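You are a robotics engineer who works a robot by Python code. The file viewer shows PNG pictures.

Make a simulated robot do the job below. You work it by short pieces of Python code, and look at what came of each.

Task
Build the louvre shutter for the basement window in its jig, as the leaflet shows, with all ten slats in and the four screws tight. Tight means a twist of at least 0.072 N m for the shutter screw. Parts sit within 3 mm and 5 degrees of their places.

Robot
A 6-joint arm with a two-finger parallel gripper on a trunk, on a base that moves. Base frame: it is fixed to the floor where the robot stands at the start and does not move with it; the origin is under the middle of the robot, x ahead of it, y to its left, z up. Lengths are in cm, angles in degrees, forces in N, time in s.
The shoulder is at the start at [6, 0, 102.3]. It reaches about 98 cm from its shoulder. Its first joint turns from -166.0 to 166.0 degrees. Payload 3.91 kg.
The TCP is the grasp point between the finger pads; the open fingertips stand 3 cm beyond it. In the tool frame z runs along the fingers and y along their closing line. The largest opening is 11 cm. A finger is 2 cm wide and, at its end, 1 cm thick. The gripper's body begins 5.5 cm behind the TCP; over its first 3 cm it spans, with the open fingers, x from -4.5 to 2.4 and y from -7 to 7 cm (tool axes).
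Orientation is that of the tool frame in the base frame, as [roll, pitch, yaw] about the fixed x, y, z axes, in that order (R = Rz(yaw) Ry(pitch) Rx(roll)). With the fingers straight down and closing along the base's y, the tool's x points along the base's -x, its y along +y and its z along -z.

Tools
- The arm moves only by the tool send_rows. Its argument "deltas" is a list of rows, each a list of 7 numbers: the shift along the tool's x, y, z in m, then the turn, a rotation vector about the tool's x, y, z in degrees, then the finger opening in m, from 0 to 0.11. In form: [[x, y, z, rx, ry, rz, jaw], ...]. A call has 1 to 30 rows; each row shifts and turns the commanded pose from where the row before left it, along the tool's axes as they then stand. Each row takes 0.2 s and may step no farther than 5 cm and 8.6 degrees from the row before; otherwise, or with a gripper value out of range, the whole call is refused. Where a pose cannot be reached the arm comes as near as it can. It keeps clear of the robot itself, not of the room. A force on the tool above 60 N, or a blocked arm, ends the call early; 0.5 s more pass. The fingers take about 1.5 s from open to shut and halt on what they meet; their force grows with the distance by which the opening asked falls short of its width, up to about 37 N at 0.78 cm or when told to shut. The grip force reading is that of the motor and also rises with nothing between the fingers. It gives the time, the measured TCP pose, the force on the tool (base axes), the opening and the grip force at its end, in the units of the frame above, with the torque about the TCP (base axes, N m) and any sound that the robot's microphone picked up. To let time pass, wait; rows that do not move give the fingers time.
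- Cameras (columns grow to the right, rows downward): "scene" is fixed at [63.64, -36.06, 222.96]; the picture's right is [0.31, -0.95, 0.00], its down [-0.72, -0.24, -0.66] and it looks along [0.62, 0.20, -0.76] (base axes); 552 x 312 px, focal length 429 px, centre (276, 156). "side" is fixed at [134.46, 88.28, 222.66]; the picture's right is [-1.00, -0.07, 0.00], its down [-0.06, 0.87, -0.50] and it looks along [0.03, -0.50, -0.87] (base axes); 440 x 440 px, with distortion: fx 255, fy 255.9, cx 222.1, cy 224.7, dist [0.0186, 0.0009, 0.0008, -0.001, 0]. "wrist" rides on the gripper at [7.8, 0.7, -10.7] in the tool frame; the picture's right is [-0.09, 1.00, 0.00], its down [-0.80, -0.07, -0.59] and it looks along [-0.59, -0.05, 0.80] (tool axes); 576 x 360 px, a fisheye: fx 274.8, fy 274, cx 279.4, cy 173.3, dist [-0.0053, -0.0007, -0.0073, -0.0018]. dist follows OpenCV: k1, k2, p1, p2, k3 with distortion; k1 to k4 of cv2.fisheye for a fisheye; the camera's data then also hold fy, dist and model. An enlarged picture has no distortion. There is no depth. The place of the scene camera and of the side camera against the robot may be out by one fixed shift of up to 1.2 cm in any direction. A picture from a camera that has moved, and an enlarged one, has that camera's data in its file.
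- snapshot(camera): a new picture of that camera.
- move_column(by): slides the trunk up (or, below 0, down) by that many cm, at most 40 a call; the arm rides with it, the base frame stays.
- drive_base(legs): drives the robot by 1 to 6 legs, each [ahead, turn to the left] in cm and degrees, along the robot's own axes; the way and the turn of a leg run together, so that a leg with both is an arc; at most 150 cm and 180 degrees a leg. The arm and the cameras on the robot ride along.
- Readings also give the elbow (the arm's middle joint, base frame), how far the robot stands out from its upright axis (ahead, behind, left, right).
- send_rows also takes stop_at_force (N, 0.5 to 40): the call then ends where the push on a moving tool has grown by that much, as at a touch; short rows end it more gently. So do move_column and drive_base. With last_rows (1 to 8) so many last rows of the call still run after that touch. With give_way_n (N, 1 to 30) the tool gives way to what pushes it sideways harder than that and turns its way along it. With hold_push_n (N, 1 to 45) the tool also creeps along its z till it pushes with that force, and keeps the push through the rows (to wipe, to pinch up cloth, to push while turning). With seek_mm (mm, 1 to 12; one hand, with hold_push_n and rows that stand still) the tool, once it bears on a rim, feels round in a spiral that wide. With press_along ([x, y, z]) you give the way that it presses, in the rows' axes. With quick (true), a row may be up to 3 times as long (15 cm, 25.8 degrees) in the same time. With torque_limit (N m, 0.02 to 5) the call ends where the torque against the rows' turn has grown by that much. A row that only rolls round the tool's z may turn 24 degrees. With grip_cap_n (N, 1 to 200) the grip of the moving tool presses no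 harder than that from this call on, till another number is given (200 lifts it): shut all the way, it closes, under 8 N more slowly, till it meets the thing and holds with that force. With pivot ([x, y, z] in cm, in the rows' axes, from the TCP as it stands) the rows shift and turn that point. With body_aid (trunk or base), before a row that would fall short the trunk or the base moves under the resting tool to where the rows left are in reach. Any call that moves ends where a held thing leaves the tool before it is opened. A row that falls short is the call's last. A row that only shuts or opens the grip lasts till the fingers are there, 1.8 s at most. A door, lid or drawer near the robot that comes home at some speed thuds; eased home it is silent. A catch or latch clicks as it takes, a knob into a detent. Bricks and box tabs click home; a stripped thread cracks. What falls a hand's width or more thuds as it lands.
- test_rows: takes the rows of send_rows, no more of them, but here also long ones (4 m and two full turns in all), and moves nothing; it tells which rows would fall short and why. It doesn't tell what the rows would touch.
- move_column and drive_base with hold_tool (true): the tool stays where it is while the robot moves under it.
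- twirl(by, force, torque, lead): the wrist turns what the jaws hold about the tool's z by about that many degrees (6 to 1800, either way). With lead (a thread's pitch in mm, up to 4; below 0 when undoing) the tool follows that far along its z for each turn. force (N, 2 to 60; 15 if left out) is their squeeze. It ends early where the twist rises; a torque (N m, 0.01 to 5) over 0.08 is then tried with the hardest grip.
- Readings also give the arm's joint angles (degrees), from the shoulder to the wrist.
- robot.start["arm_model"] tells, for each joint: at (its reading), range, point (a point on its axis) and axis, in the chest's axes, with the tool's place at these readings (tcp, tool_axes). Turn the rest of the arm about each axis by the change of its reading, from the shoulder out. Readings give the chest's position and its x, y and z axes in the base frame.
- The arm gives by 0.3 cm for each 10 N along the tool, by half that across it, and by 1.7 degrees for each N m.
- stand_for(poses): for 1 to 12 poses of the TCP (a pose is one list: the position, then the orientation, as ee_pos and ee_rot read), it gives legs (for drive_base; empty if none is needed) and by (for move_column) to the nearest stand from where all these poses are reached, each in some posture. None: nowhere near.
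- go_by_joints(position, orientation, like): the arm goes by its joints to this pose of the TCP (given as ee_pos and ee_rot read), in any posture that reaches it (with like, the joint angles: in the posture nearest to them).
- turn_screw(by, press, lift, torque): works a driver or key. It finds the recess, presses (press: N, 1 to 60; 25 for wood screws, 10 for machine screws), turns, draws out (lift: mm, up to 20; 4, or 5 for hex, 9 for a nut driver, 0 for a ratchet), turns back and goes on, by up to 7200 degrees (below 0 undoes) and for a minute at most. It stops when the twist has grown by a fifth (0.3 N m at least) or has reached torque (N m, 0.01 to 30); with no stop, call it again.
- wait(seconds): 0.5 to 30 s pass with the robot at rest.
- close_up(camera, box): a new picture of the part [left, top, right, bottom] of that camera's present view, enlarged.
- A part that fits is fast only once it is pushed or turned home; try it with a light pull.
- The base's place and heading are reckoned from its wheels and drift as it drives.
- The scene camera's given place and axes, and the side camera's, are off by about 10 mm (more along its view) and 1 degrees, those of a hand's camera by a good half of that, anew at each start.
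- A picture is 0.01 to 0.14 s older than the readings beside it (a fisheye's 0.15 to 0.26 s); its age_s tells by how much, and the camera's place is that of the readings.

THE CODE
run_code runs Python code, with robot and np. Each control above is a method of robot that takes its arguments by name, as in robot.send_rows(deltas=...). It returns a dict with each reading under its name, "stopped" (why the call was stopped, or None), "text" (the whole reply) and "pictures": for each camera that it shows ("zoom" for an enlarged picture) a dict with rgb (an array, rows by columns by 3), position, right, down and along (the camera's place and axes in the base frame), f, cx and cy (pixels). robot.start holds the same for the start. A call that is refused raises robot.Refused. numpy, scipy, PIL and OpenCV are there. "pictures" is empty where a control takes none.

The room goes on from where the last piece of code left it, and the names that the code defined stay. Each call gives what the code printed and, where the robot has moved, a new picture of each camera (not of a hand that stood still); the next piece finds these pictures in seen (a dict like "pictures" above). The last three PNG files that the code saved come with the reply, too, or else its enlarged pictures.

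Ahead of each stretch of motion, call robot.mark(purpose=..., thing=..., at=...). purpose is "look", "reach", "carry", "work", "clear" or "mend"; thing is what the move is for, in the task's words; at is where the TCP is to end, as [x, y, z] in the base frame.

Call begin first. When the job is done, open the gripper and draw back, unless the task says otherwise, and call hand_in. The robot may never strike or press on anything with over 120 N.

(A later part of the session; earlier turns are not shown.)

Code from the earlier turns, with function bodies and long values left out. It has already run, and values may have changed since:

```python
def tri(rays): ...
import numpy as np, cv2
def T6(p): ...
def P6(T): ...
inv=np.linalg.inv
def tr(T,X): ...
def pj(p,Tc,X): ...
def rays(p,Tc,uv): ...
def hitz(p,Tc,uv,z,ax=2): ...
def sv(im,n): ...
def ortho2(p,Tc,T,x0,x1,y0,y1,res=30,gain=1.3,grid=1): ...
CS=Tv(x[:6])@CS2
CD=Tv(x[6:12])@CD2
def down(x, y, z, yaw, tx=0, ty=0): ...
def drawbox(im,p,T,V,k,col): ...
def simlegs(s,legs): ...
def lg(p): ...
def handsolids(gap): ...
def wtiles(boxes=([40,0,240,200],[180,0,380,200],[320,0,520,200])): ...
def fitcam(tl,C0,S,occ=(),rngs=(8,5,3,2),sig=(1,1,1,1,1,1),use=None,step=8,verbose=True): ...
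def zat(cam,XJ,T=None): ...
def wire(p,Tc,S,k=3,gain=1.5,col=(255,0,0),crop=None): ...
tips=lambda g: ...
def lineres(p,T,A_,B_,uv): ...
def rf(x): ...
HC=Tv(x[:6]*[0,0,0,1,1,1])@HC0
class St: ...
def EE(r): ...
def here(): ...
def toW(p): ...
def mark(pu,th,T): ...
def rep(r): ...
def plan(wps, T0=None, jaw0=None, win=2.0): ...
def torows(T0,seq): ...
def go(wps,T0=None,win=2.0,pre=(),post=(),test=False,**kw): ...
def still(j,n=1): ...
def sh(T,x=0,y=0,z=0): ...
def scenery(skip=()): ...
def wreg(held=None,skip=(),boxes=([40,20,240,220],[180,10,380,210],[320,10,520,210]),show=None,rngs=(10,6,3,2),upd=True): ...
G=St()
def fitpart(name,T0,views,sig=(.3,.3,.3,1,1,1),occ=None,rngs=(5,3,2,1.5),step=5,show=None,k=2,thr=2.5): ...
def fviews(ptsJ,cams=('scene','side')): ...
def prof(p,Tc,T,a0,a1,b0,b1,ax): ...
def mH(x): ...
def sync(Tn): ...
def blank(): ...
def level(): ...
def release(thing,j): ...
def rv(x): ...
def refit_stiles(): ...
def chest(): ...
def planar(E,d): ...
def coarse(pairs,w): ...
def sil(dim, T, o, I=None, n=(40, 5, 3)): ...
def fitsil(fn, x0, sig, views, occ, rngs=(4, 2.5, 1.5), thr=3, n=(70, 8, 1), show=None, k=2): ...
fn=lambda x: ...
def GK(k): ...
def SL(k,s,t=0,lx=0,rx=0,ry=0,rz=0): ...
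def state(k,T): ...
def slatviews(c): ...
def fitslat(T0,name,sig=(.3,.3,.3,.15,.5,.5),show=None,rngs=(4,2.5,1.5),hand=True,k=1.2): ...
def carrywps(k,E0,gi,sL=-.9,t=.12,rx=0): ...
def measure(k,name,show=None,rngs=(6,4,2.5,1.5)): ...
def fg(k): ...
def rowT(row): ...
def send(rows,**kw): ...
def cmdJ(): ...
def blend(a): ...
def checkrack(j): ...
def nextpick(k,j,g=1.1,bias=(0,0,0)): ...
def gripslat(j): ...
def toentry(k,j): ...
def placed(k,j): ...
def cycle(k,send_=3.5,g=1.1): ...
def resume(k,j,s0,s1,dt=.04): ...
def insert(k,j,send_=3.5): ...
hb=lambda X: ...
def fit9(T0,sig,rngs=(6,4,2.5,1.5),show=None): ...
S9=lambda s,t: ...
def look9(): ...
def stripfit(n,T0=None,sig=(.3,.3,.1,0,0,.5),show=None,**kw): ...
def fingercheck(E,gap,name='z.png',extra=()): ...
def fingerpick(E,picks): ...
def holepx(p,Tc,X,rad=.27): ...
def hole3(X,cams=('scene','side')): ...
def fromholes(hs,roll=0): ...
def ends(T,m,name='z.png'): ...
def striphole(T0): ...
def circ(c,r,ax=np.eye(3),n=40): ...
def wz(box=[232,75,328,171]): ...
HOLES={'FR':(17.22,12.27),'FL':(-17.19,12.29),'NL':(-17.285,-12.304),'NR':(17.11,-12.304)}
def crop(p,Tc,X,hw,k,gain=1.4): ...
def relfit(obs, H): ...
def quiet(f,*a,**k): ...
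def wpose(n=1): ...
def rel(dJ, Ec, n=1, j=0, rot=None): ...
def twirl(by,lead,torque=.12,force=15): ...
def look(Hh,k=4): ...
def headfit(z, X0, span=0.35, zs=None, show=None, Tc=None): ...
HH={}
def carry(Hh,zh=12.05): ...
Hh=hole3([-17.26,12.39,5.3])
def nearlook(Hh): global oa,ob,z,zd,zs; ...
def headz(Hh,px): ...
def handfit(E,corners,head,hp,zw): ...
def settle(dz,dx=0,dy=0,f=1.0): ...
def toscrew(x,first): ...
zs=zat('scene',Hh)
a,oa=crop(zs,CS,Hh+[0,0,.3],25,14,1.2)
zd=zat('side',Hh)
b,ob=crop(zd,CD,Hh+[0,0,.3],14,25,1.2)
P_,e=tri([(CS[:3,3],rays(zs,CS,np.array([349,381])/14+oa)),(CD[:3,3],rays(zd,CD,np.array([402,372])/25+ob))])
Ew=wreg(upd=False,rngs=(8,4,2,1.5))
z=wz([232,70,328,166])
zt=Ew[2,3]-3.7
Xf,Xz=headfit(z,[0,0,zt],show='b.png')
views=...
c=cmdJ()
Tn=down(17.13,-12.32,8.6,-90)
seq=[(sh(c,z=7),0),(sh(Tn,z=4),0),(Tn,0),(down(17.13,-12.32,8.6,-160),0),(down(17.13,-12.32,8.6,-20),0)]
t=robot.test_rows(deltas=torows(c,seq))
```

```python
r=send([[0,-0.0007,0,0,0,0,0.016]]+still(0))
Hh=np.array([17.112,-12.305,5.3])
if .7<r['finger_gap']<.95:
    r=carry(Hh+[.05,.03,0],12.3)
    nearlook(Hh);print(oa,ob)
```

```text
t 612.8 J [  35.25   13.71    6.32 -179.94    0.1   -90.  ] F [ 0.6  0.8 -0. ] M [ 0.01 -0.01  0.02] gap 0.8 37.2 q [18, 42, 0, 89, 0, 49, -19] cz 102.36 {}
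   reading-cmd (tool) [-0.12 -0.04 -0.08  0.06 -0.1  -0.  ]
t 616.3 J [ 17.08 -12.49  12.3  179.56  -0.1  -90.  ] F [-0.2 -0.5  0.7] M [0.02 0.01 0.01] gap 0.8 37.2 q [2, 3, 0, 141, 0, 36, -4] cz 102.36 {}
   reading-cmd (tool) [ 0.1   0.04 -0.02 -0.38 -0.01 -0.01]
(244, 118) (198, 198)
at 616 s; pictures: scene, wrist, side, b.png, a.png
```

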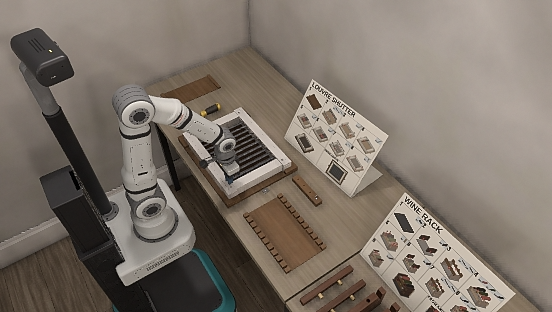

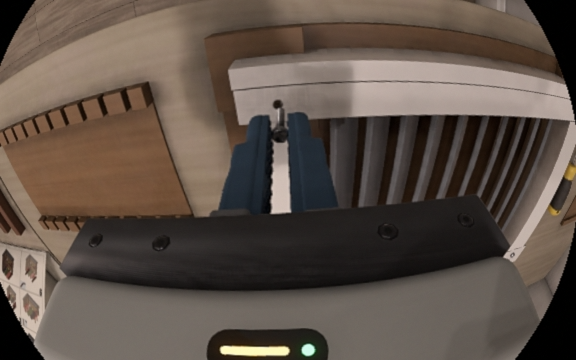

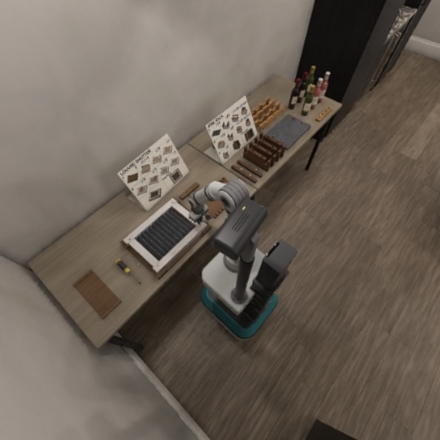

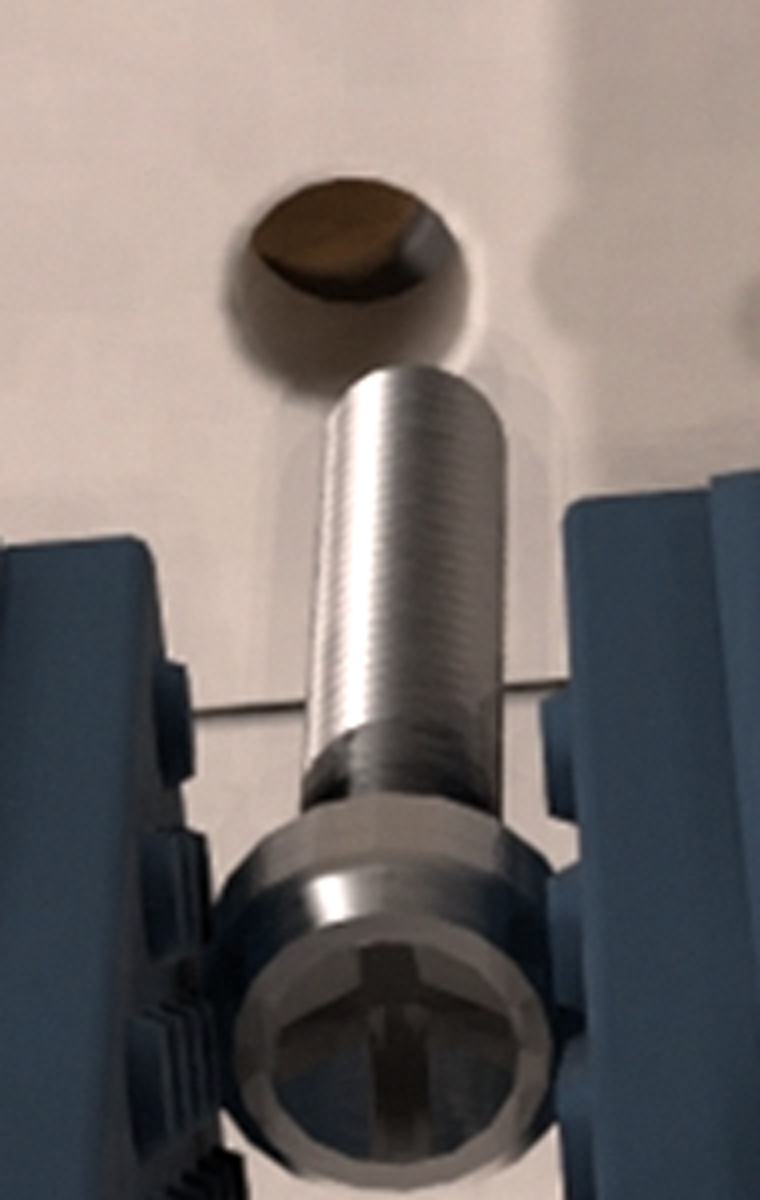

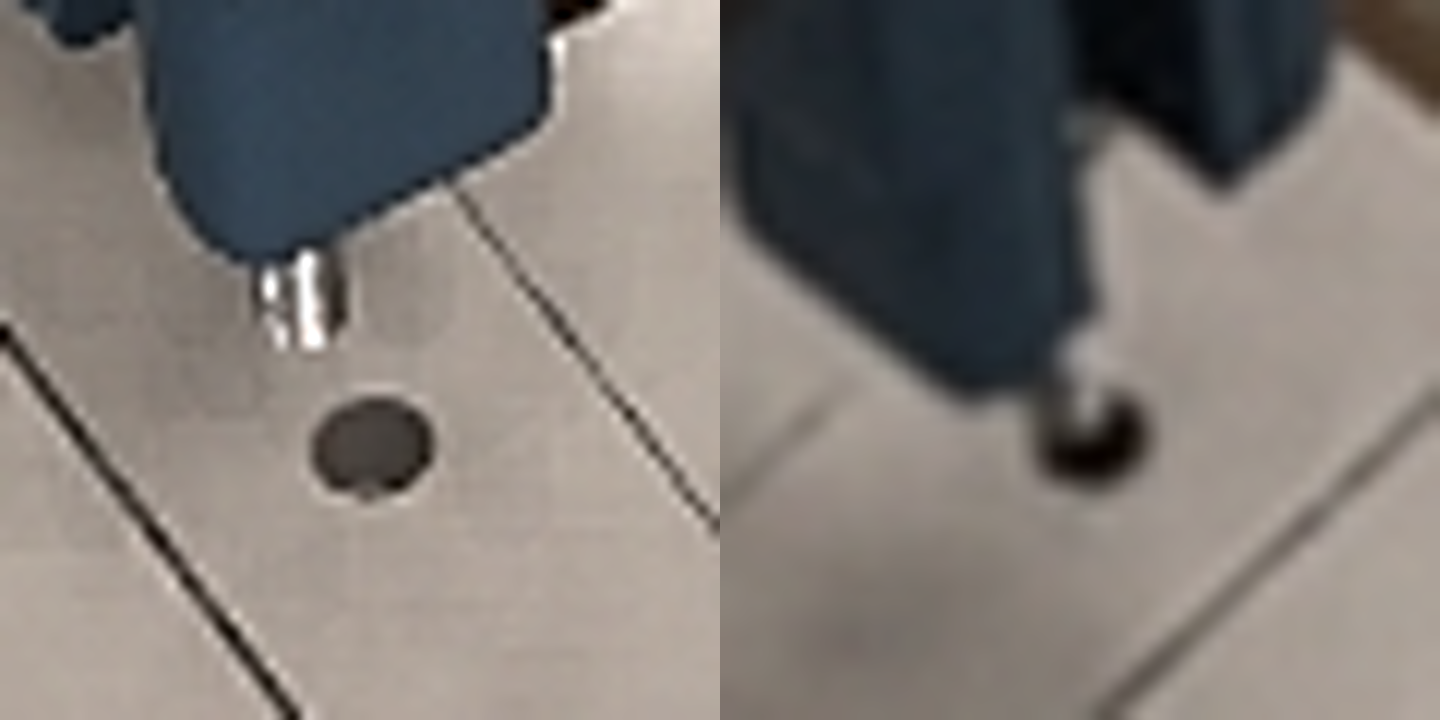

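```python
Ec=wreg(upd=False,rngs=(10,6,3,2,1.5));Cw=G.C
obs=[(z,Cw,np.array([277.1,223.75]),(294.5,261.75),.7),(zs,CS,np.array([372,447])/12+oa,np.array([301,315])/12+oa,2)]
d,f=relfit(obs,Hh);print(d,f)
HW=hitz(z,Cw,np.array([277.1,223.75]),5.30);print('hole by wrist',HW.round(3),'in tool',tr(inv(Ec),HW).round(3),'tip in tool',tr(inv(Ec),HW+d).round(3))
print('head',hitz(z,HC,np.array([288.5,412.5]),2.38).round(3),'tip',hitz(z,HC,np.array([294.5,261.75]),5.75).round(3))
G.tip=tr(inv(Ec),HW+d)
if abs(d[:2]).max()<.5 and .9<d[2]<1.6:
    r=send(rel([.04-d[0],-.02-d[1],-(d[2]-.33)],Ec,2),stop_at_force=4)
    Ec=wpose();print(P6(Ec).round(3),(tr(Ec,G.tip)-HW).round(3))
    nearlook(Hh)
```

```text
(samples, inliers, med): [(39, 30, 0.3), (340, 185, 0.54), (640, 464, 0.36)]
  wreg shift [-0.13   0.085 -0.062] turn [ 0.08 -0.49 -0.07] sd [0.006 0.006 0.006 0.021 0.014 0.008] -> [  16.95  -12.4    12.24 -179.95   -0.02  -90.07]
[-0.199 -0.093  1.245] [-0.508 -2.148  3.222 -3.513]
hole by wrist [ 17.101 -12.289   5.3  ] in tool [-0.115 -0.141  6.939] tip in tool [-0.021  0.057  5.694]
head [-0.066 -0.004  2.38 ] tip [-0.08   0.059  5.75 ]
t 617.1 J [ 17.45 -12.15  11.46 179.66  -0.1  -89.9 ] F [ 0.3 -0.  -0.1] M [ 0.    0.03 -0.03] gap 0.8 37.4 q [3, 5, 0, 141, 0, 34, -4] cz 102.36 {}
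   reading-cmd (tool) [-0.17 -0.09 -0.09 -0.28 -0.01 -0.11]
[  17.146  -12.209   11.546 -179.955   -0.63   -89.514] [-0.007  0.039  0.552]
at 617 s; pictures: scene, wrist, side, b.png, a.png
```

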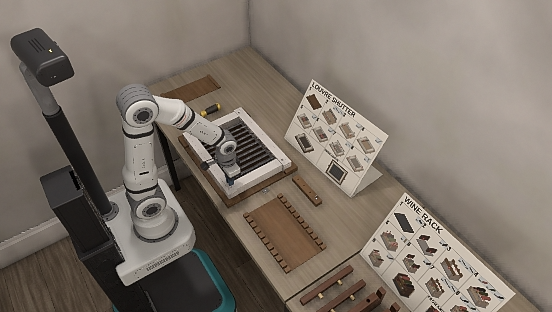

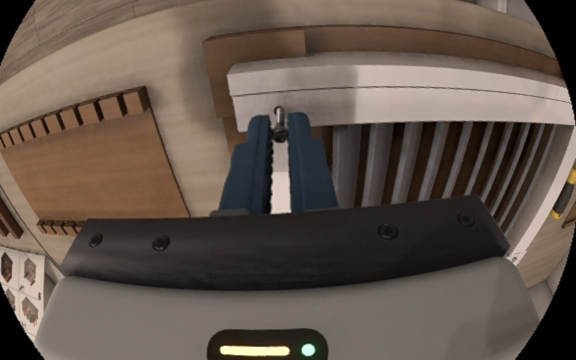

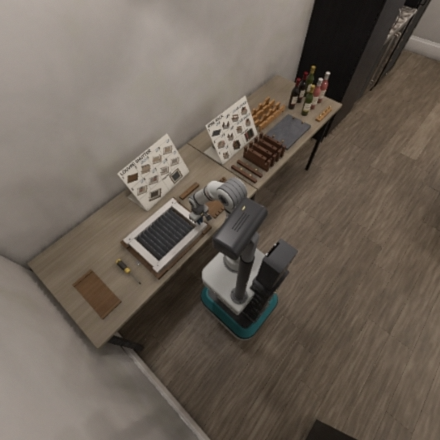

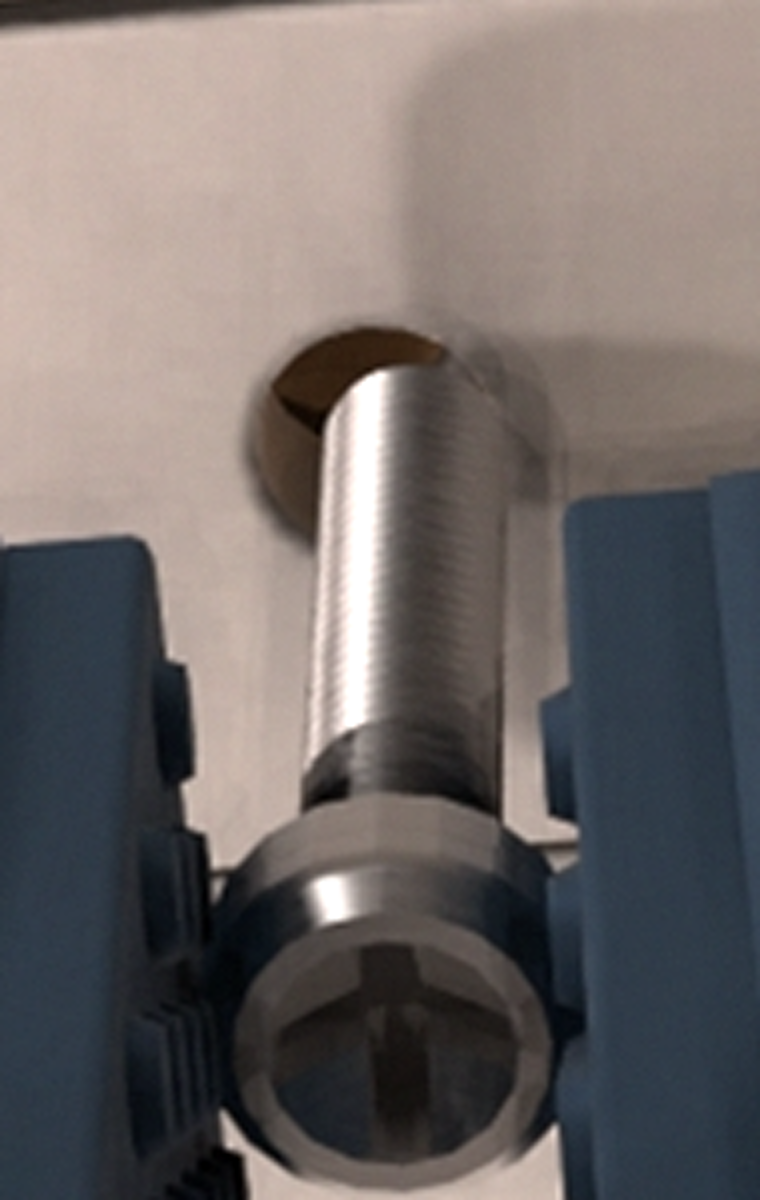

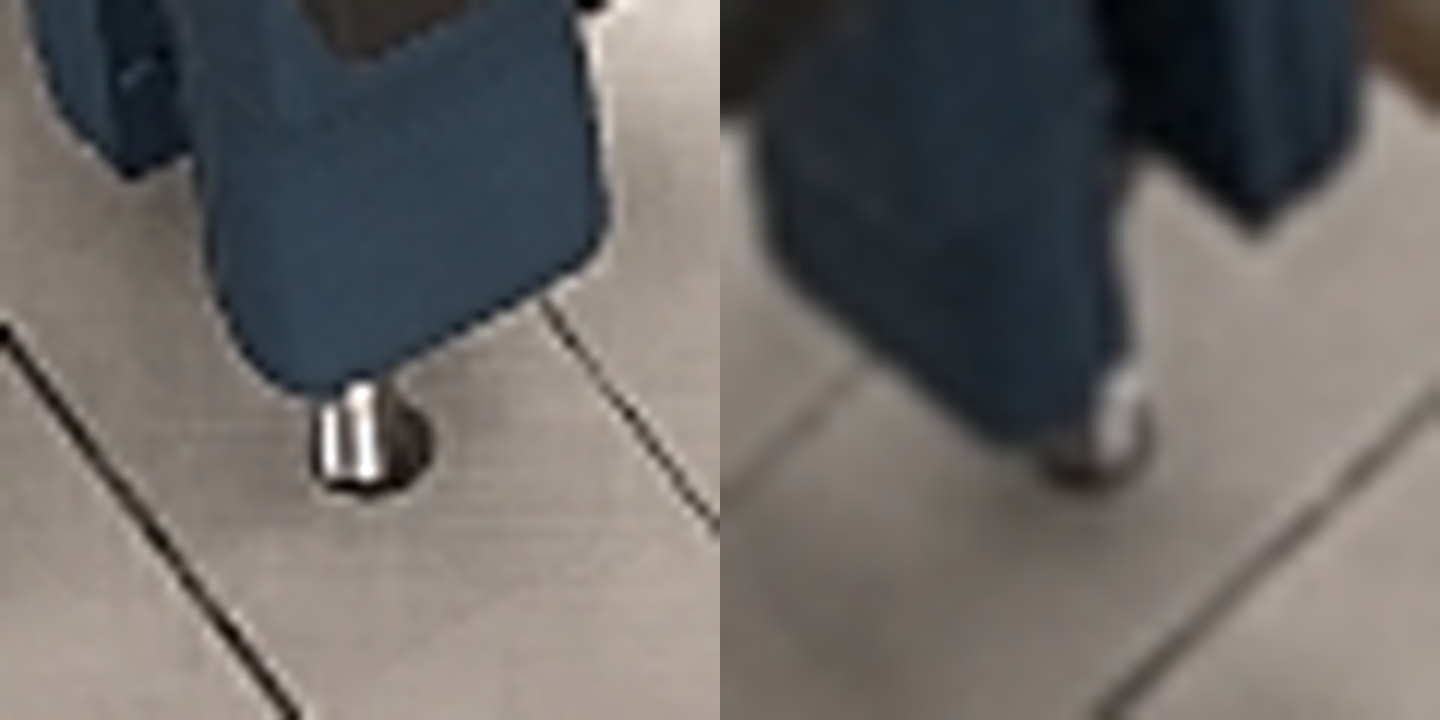

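```python
nearlook(Hh);print(z['age_s'],zs['age_s'])
Ec=wpose();print(P6(Ec).round(3),(tr(Ec,G.tip)-HW).round(3))
for p_,T_ in((z,G.C),(zs,CS)): print(np.stack([(pj(p_,T_,Hh+.1*e)-pj(p_,T_,Hh))*10 for e in np.eye(3)]).round(1).tolist())
```

```text
0.203 0.039
[  17.146  -12.212   11.53  -179.983   -0.623  -89.516] [-0.011  0.037  0.536]
[[-90.2, 7.0], [7.1, 85.9], [0.0, 34.9]]
[[7.7, 10.1], [13.1, -6.9], [-1.2, -9.1]]
at 617 s; pictures: b.png, a.png
```

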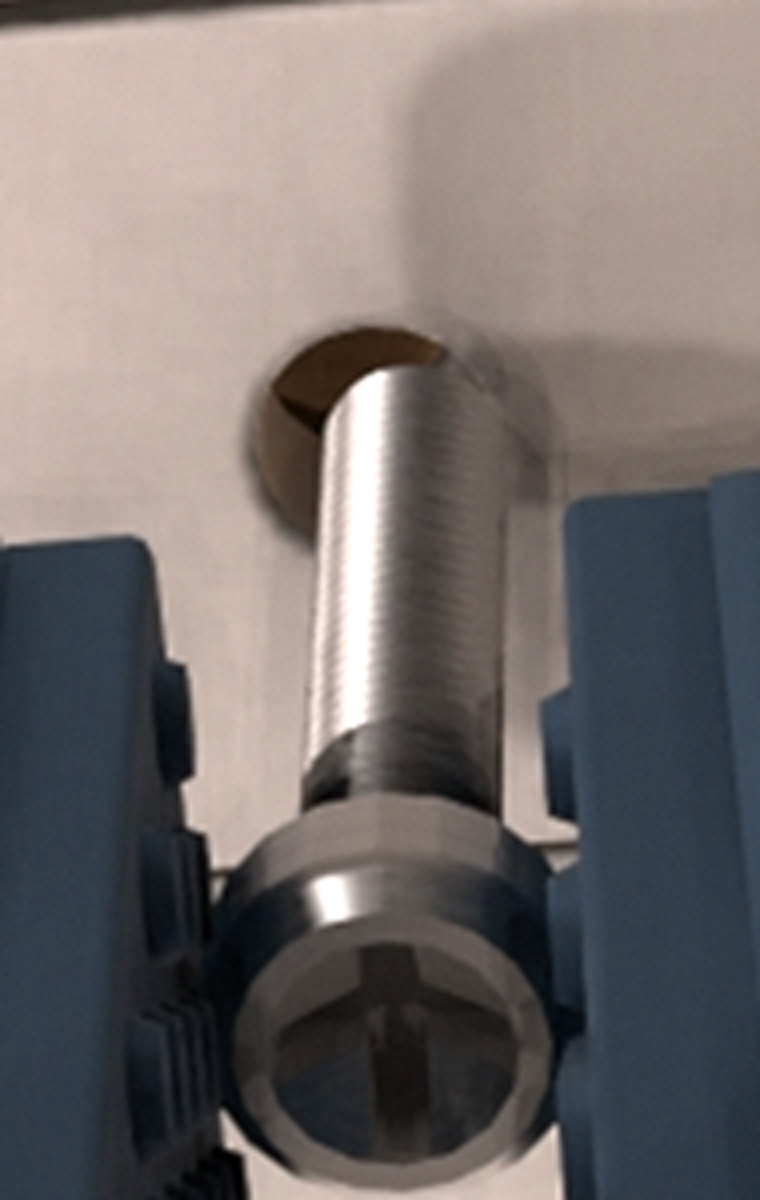

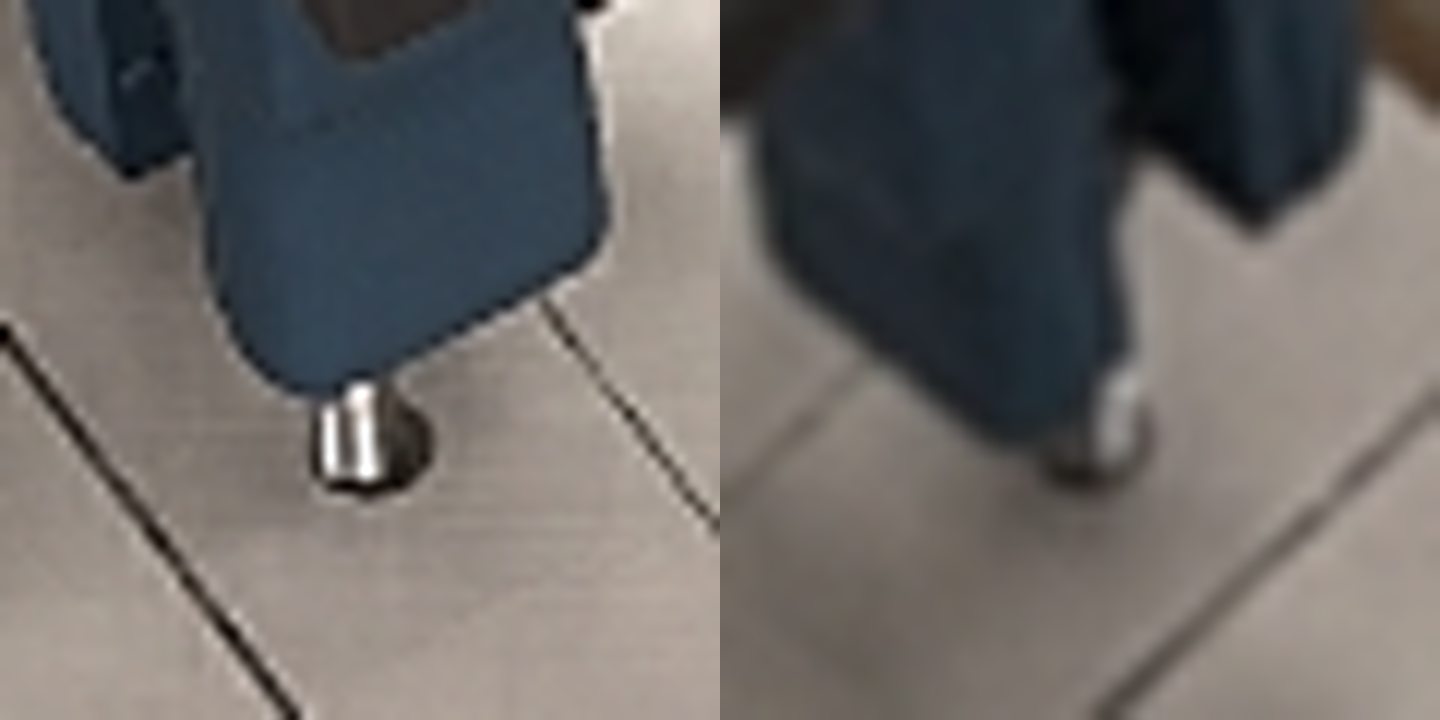

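```python
def rest(s=.5):
    w=robot.wait(seconds=s);c=G.cmd;rep(w);G.cmd=c;return w
rest()
nearlook(Hh)
Ec=wpose();print(P6(Ec).round(3),(tr(Ec,G.tip)-HW).round(3))
```

```text
t 617.6 J [ 17.44 -12.16  11.47 179.66  -0.1  -89.9 ] F [ 0.1 -0.5  1.5] M [-0.03 -0.01  0.01] gap 0.8 37.2 q [3, 5, 0, 141, 0, 34, -4] cz 102.36 {'mean force': [0.2, 0.01, -0.16]}
[ 17.166 -12.17   11.13  179.776  -0.588 -89.493] [-0.015  0.081  0.136]
at 618 s; pictures: scene, wrist, side, b.png, a.png
```

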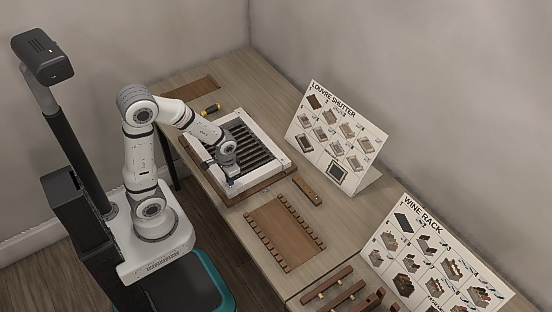

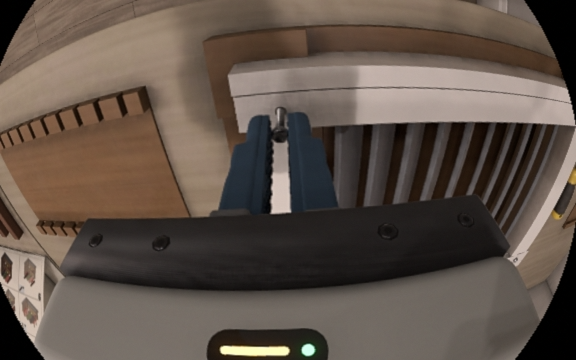

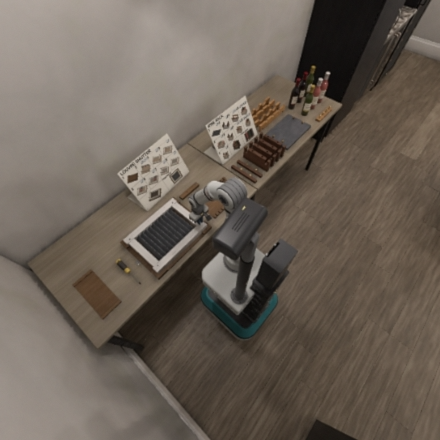

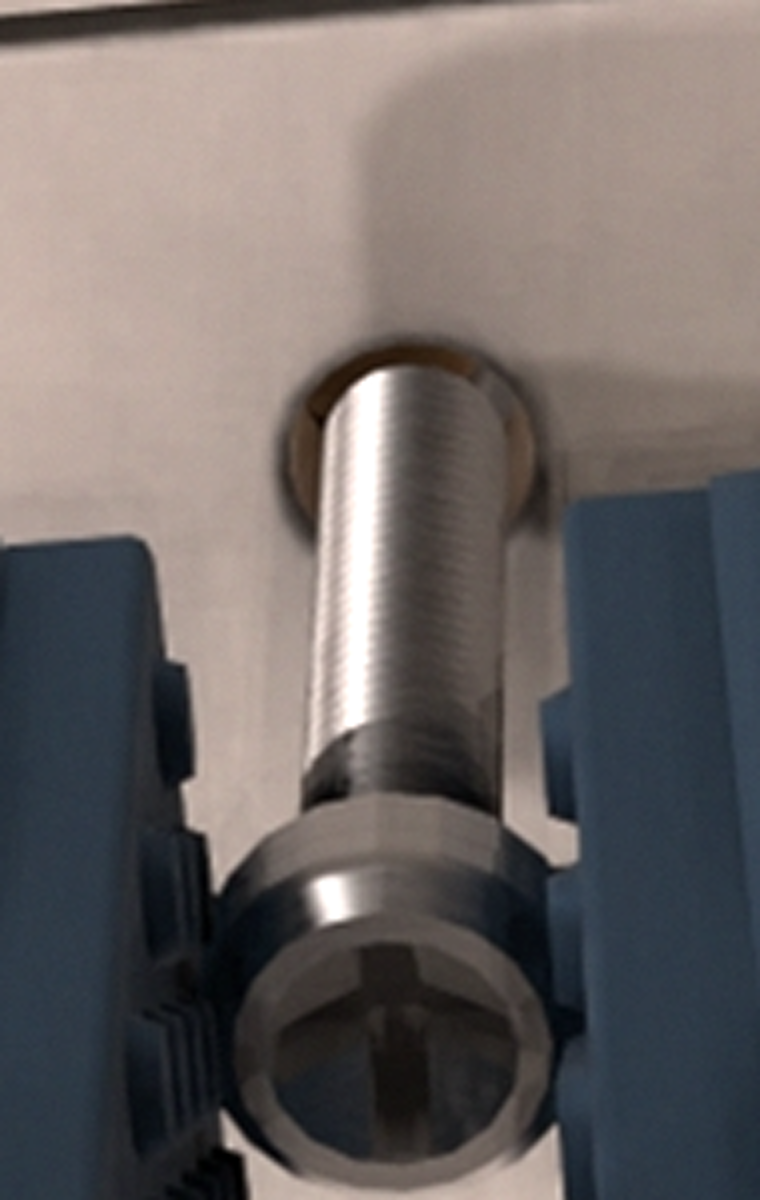

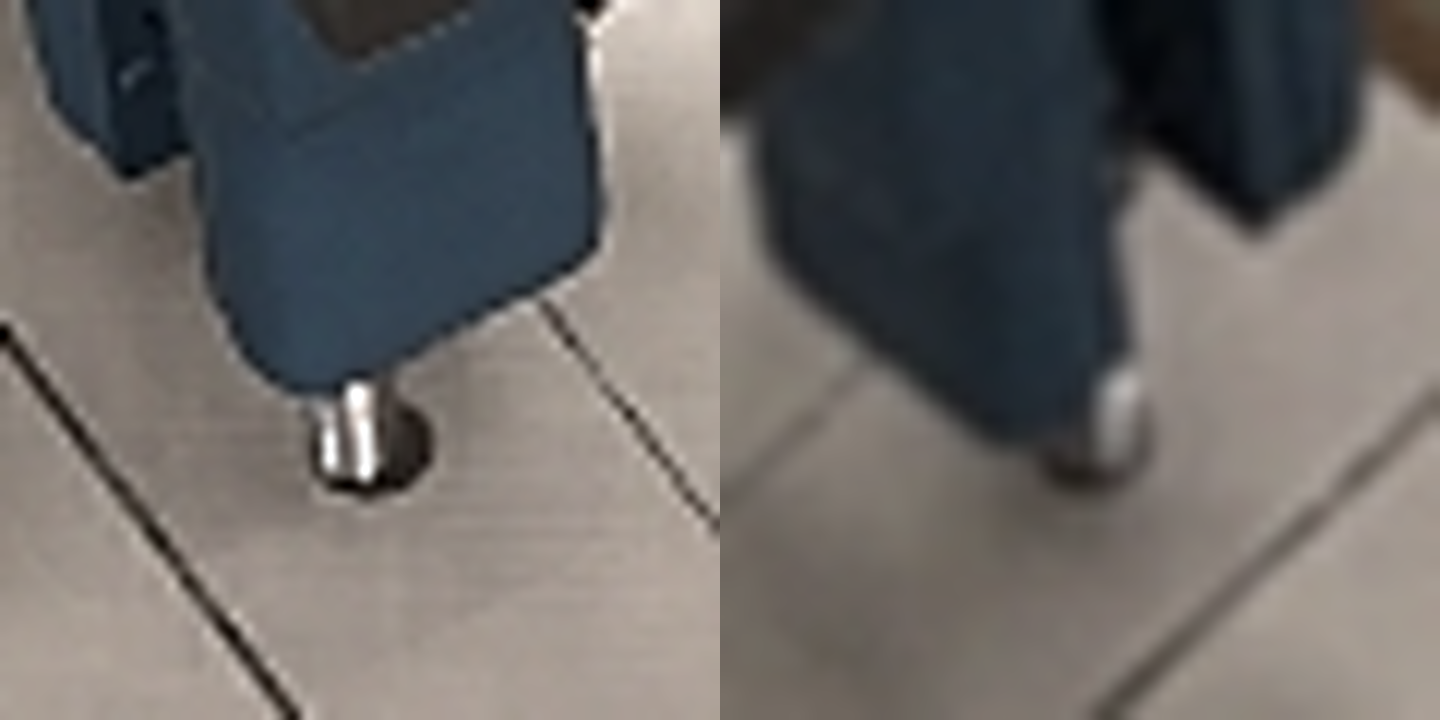

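```python
rows=rel([.055,.055,0],Ec,1)+rel([0,0,-.2],Ec,2)+rel([.04,-.015,-.45],Ec,2)+rel([0,0,-.4],Ec,3)+rel([0,0,-1.1],Ec,4)+rel([0,0,-.7],Ec,7)
r=send(rows,stop_at_force=4)
rest()
Ec=wpose();print(P6(Ec).round(3),(tr(Ec,G.tip)-HW).round(3))
z2=look(Hh)
```

```text
t 621.5 J [ 17.45 -12.25   8.94 179.66  -0.1  -89.9 ] F [ 0.2 -0.5 -1.1] M [-0.03  0.01  0.01] gap 0.8 36.6 q [3, 8, 0, 142, 0, 30, -4] cz 102.36 {'stopped': "stopped in row 17: the force on the tool changed by as much as was asked; the commanded pose now lies on the row's line, as far along as the tool got"}
   reading-cmd (tool) [-0. -0.  0. -0. -0.  0.]
t 622.0 J [ 17.44 -12.24   8.95 179.66  -0.1  -89.9 ] F [-0.1 -0.1  0.3] M [-0.04  0.03 -0.04] gap 0.8 36.6 q [3, 8, 0, 142, 0, 30, -4] cz 102.36 {'mean force': [-0.12, 0.26, -0.02]}
[ 17.237 -12.408   8.716 179.983   0.281 -89.894] [ 0.077 -0.07  -2.278]
at 622 s; pictures: scene, wrist, side, b.png, a.png
```

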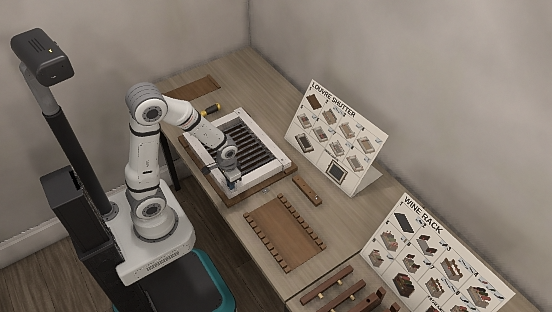

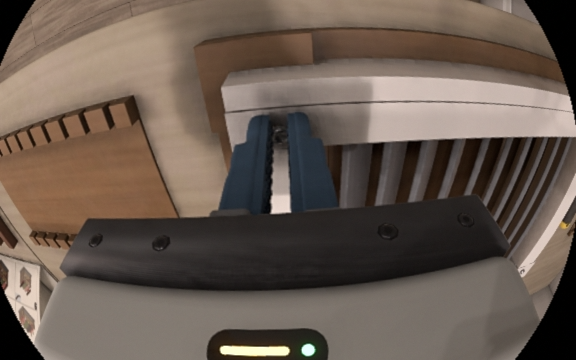

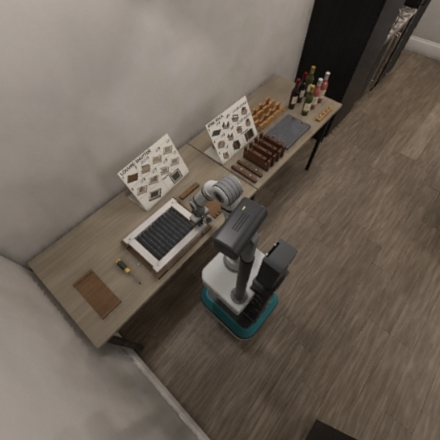

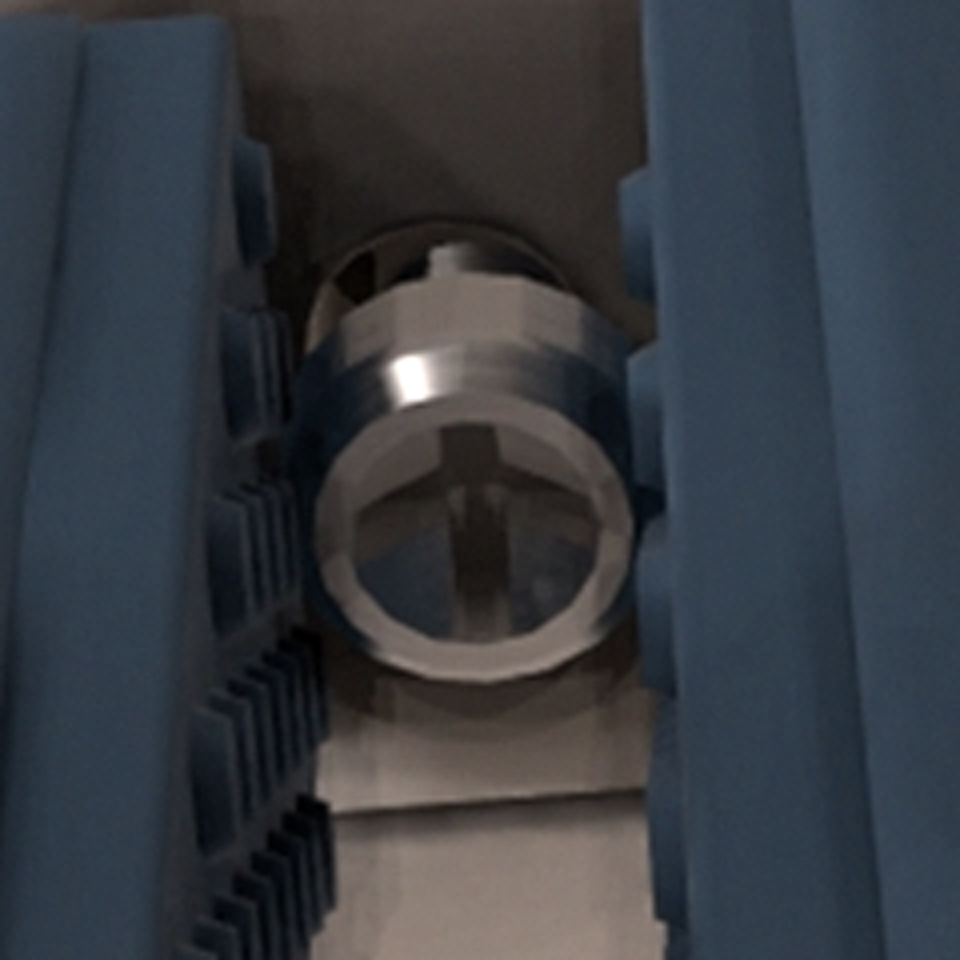

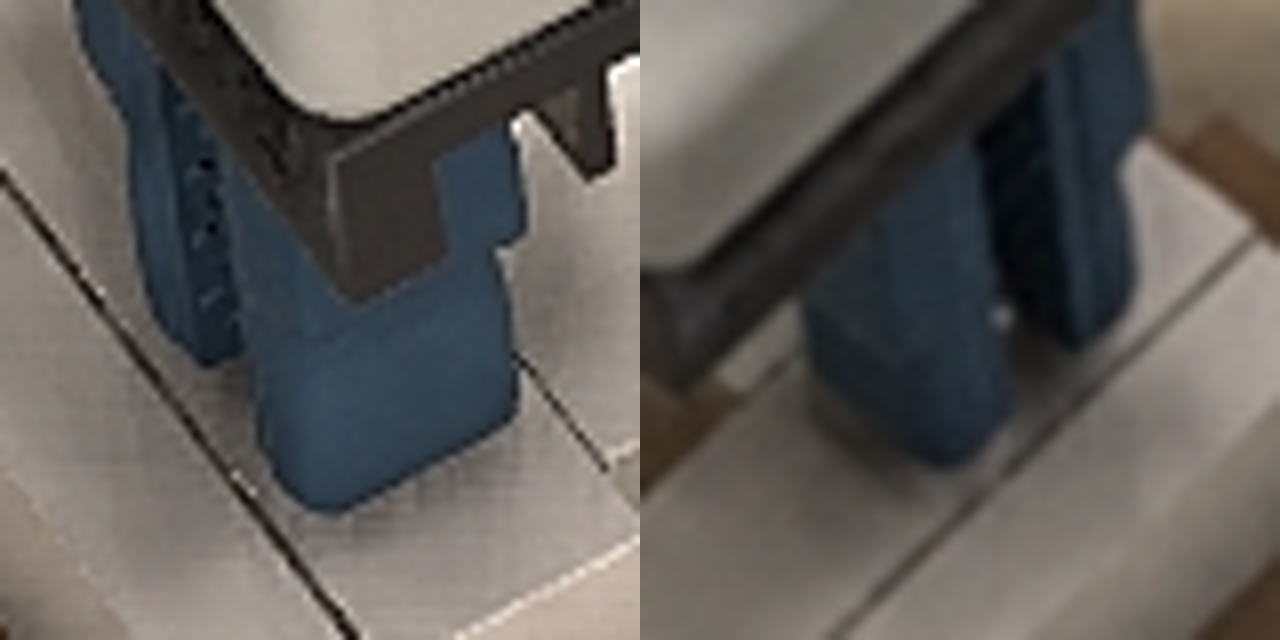

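```python
mark('work','screw',sh(here(),z=-.3))
r=twirl(840,.55)
z2=look(Hh);headfit(z2,[0,0,2.55])
```

```text
t: 667.6
ee_pos: [158.39, 12.0, 90.5]
ee_rot: [-179.7, 0.5, 24.1]
contact_force: [0.1, -0.1, 0.3]
mean force: [-0.09, 0.18, 0.19]
wrist_torque: [-0.01, 0.01, -0.03]
finger_gap: 1.58
finger_force: 0.0
joint angles: [2.9, 8.7, 0.0, 141.7, -0.5, 30.1, 117.5]
elbow: [141.73, 25.53, 141.06]
trunk travel left (down, up): [-44.8, 16.2]
robot x, y, heading: [129.31, 34.97, -35.9]
stands out: [44.1, 26.0, 26.3, 26.3]
chest position: [129.23, 35.0, 102.36]
chest axes: [[0.8096, -0.587, -0.0001], [0.587, 0.8096, 0.0], [0.0001, 0.0, 1.0]]
fingers rolled: 840.0
strokes: 6
J [  17.39  -12.27    8.89 -179.37    0.53  149.31]
   head (tool): by size [ 0.086 -0.     2.413]  at given z [ 0.013 -0.007  2.55 ] score 1.43
at 668 s; pictures: scene, wrist, side, b.png, a.png
```

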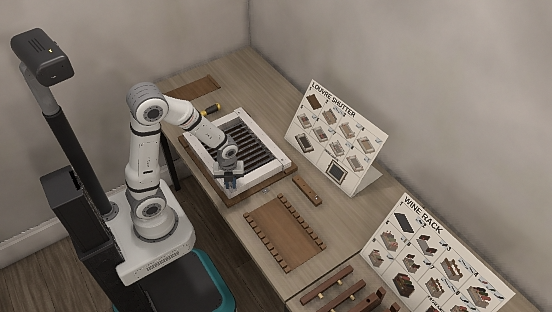

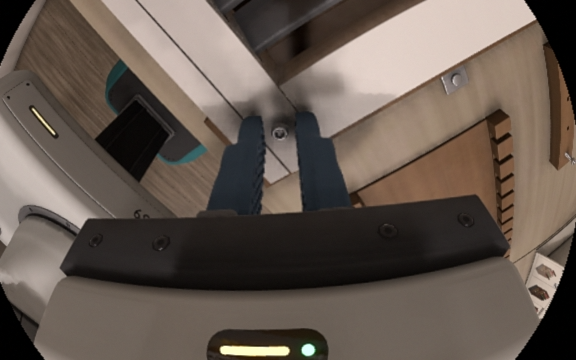

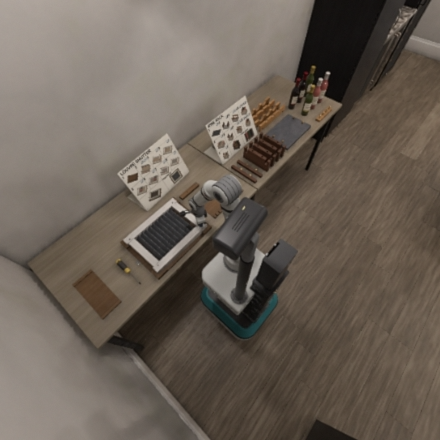

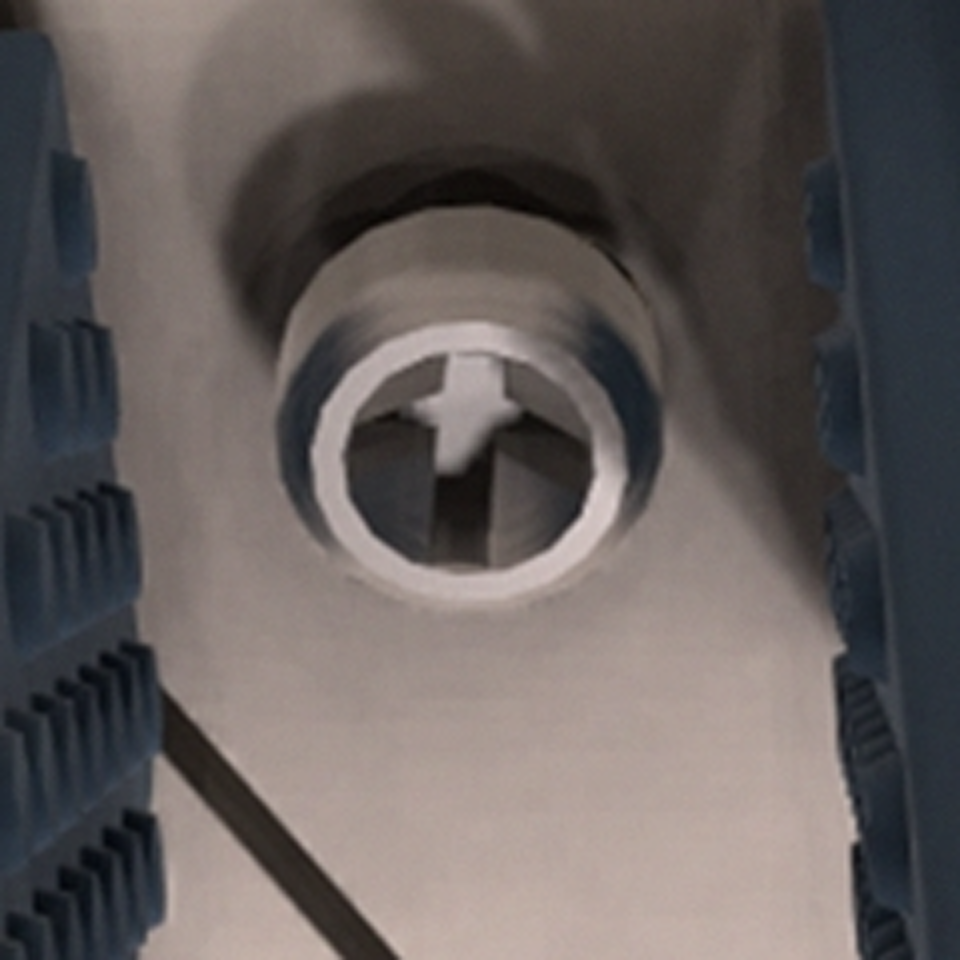

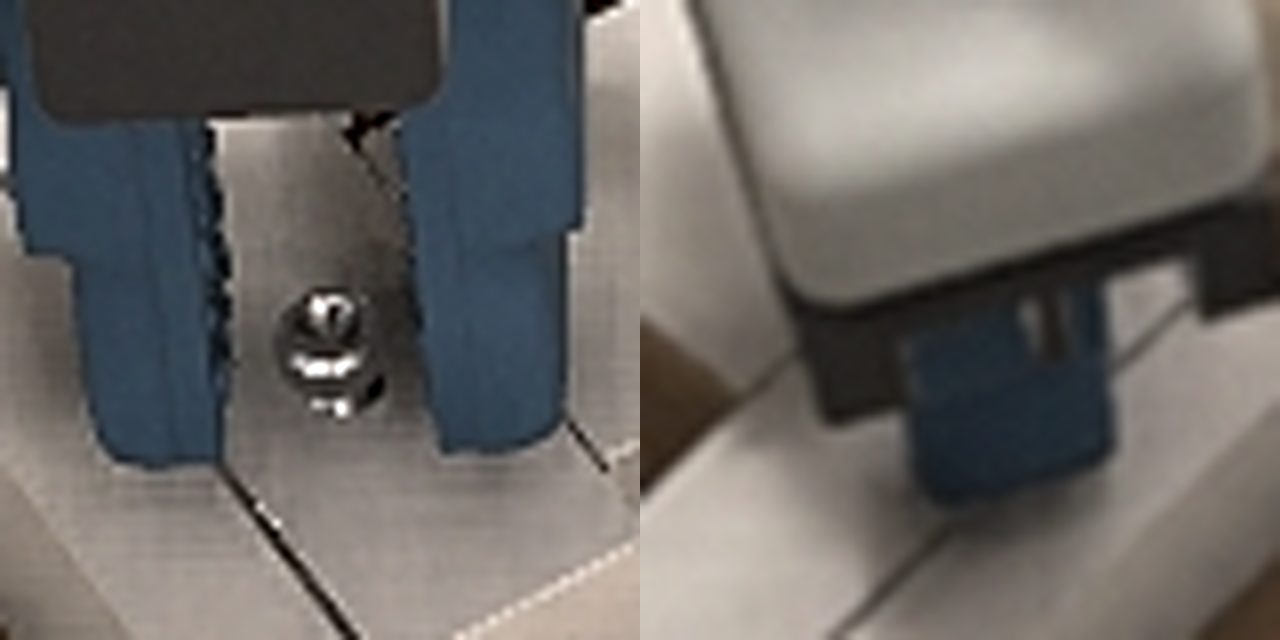

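```python
Ins=np.array([17.18,-12.345,5.3])
zs=zat('scene',Hh);a,oa=crop(zs,CS,Hh+[0,0,.5],40,8)
uv=np.array([325,341])/8+oa;d=rays(zs,CS,uv);o=CS[:3,3]
for zz in(5.47,5.6,5.7,5.8,5.9,6.0): print(zz,hitz(zs,CS,uv,zz).round(3))
im,o2=crop(zs,CS,Hh+[0,0,.3],18,24,1.3)
for X,r_,col in((Ins+[0,0,.21],.445,(255,0,0)),(Ins+[0,0,.58],.357,(255,0,0)),(Hh,.33,(0,255,0))):
    for q in pj(zs,CS,circ(X,r_)): cv2.circle(im,(int((q[0]-o2[0])*24),int((q[1]-o2[1])*24)),2,col,-1)
sv(im,'a.png')
E=here();C=E@HC;z=wz([190,20,390,220])
sv(ortho2(z,C,T6([0,0,5.30,0,0,0]),13,21,-16,-8.5,res=120,gain=1.5,grid=.5),'b.png');print(C[:3,3])
```

```text
5.47 [ 17.02  -12.272   5.47 ]
5.6 [ 17.11  -12.312   5.6  ]
5.7 [ 17.179 -12.344   5.7  ]
5.8 [ 17.248 -12.375   5.8  ]
5.9 [ 17.317 -12.406   5.9  ]
6.0 [ 17.385 -12.437   6.   ]
[11.907 -8.188 18.772]
at 668 s; pictures: a.png, b.png
```

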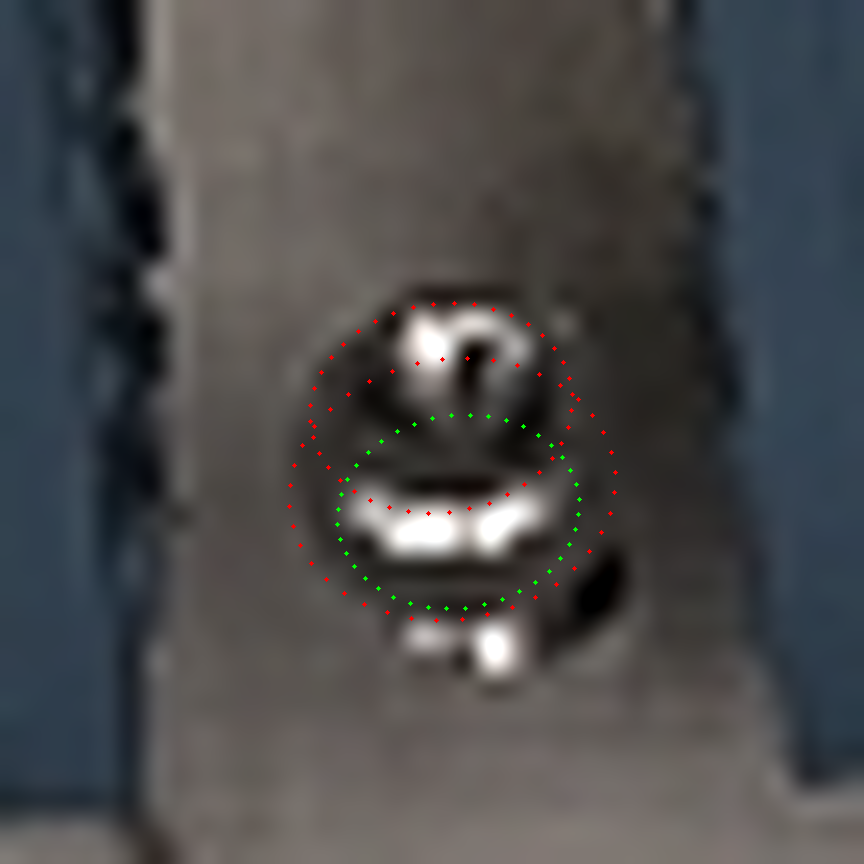

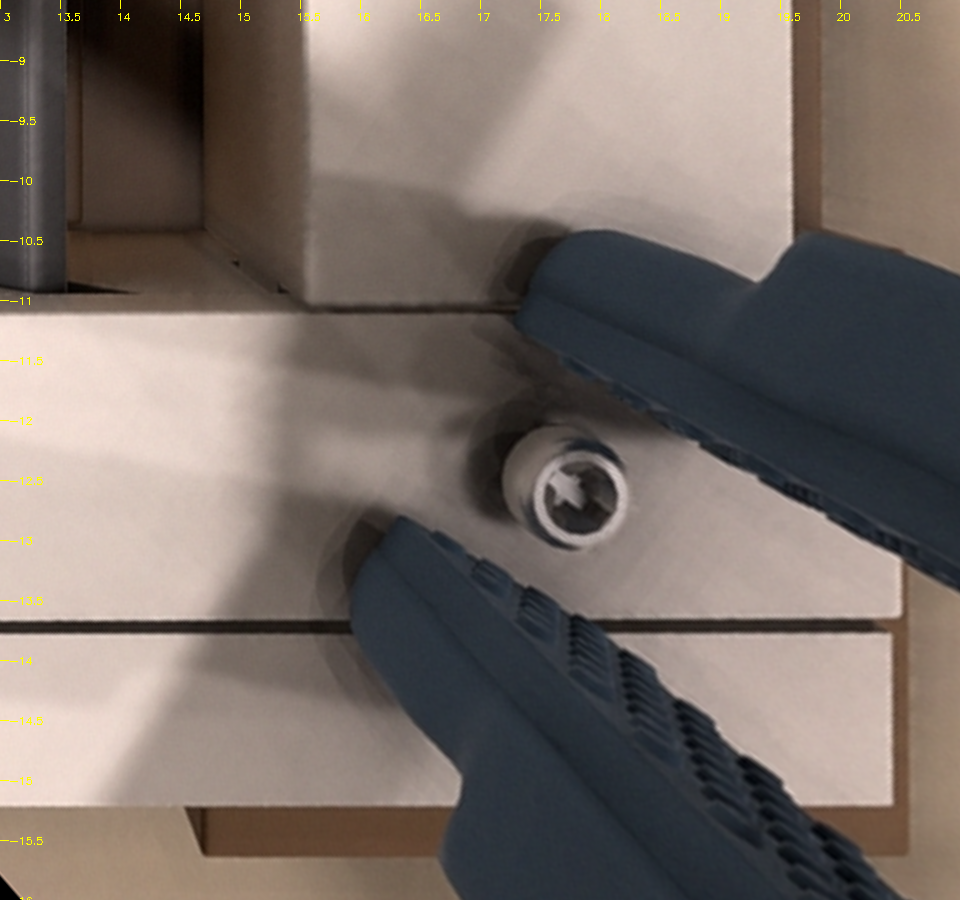

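```python
hole3([-17.15,-12.3,5.3],('side',))
r=twirl(840,.35)
z2=look(Hh);headfit(z2,[0,0,2.7])
hole3([-17.15,-12.3,5.3],('side',))
```

```text
hole [-17.064 -12.33    5.3  ] miss 0 contrast 132
t: 720.1
ee_pos: [158.43, 11.98, 90.48]
ee_rot: [-179.5, -0.1, 84.4]
contact_force: [-0.3, 0.5, -0.3]
mean force: [-0.22, -0.06, -0.52]
wrist_torque: [-0.01, 0.01, -0.02]
finger_gap: 1.48
finger_force: 0.0
joint angles: [2.9, 8.7, 0.0, 141.7, -0.4, 30.0, 57.1]
elbow: [141.76, 25.56, 141.48]
trunk travel left (down, up): [-44.8, 16.2]
robot x, y, heading: [129.31, 34.97, -35.9]
stands out: [43.3, 26.0, 26.3, 26.3]
chest position: [129.23, 35.0, 102.36]
chest axes: [[0.8096, -0.587, -0.0001], [0.587, 0.8096, 0.0], [0.0001, 0.0, 1.0]]
fingers rolled: 840.0
strokes: 6
J [  17.38  -12.23    8.87 -179.31   -0.37 -150.4 ]
   head (tool): by size [0.224 0.016 2.366]  at given z [ 0.048 -0.     2.7  ] score 1.41
   hole [-17.061 -12.178   5.3  ] miss 0 contrast 129
at 720 s; pictures: scene, wrist, side, b.png, a.png
```

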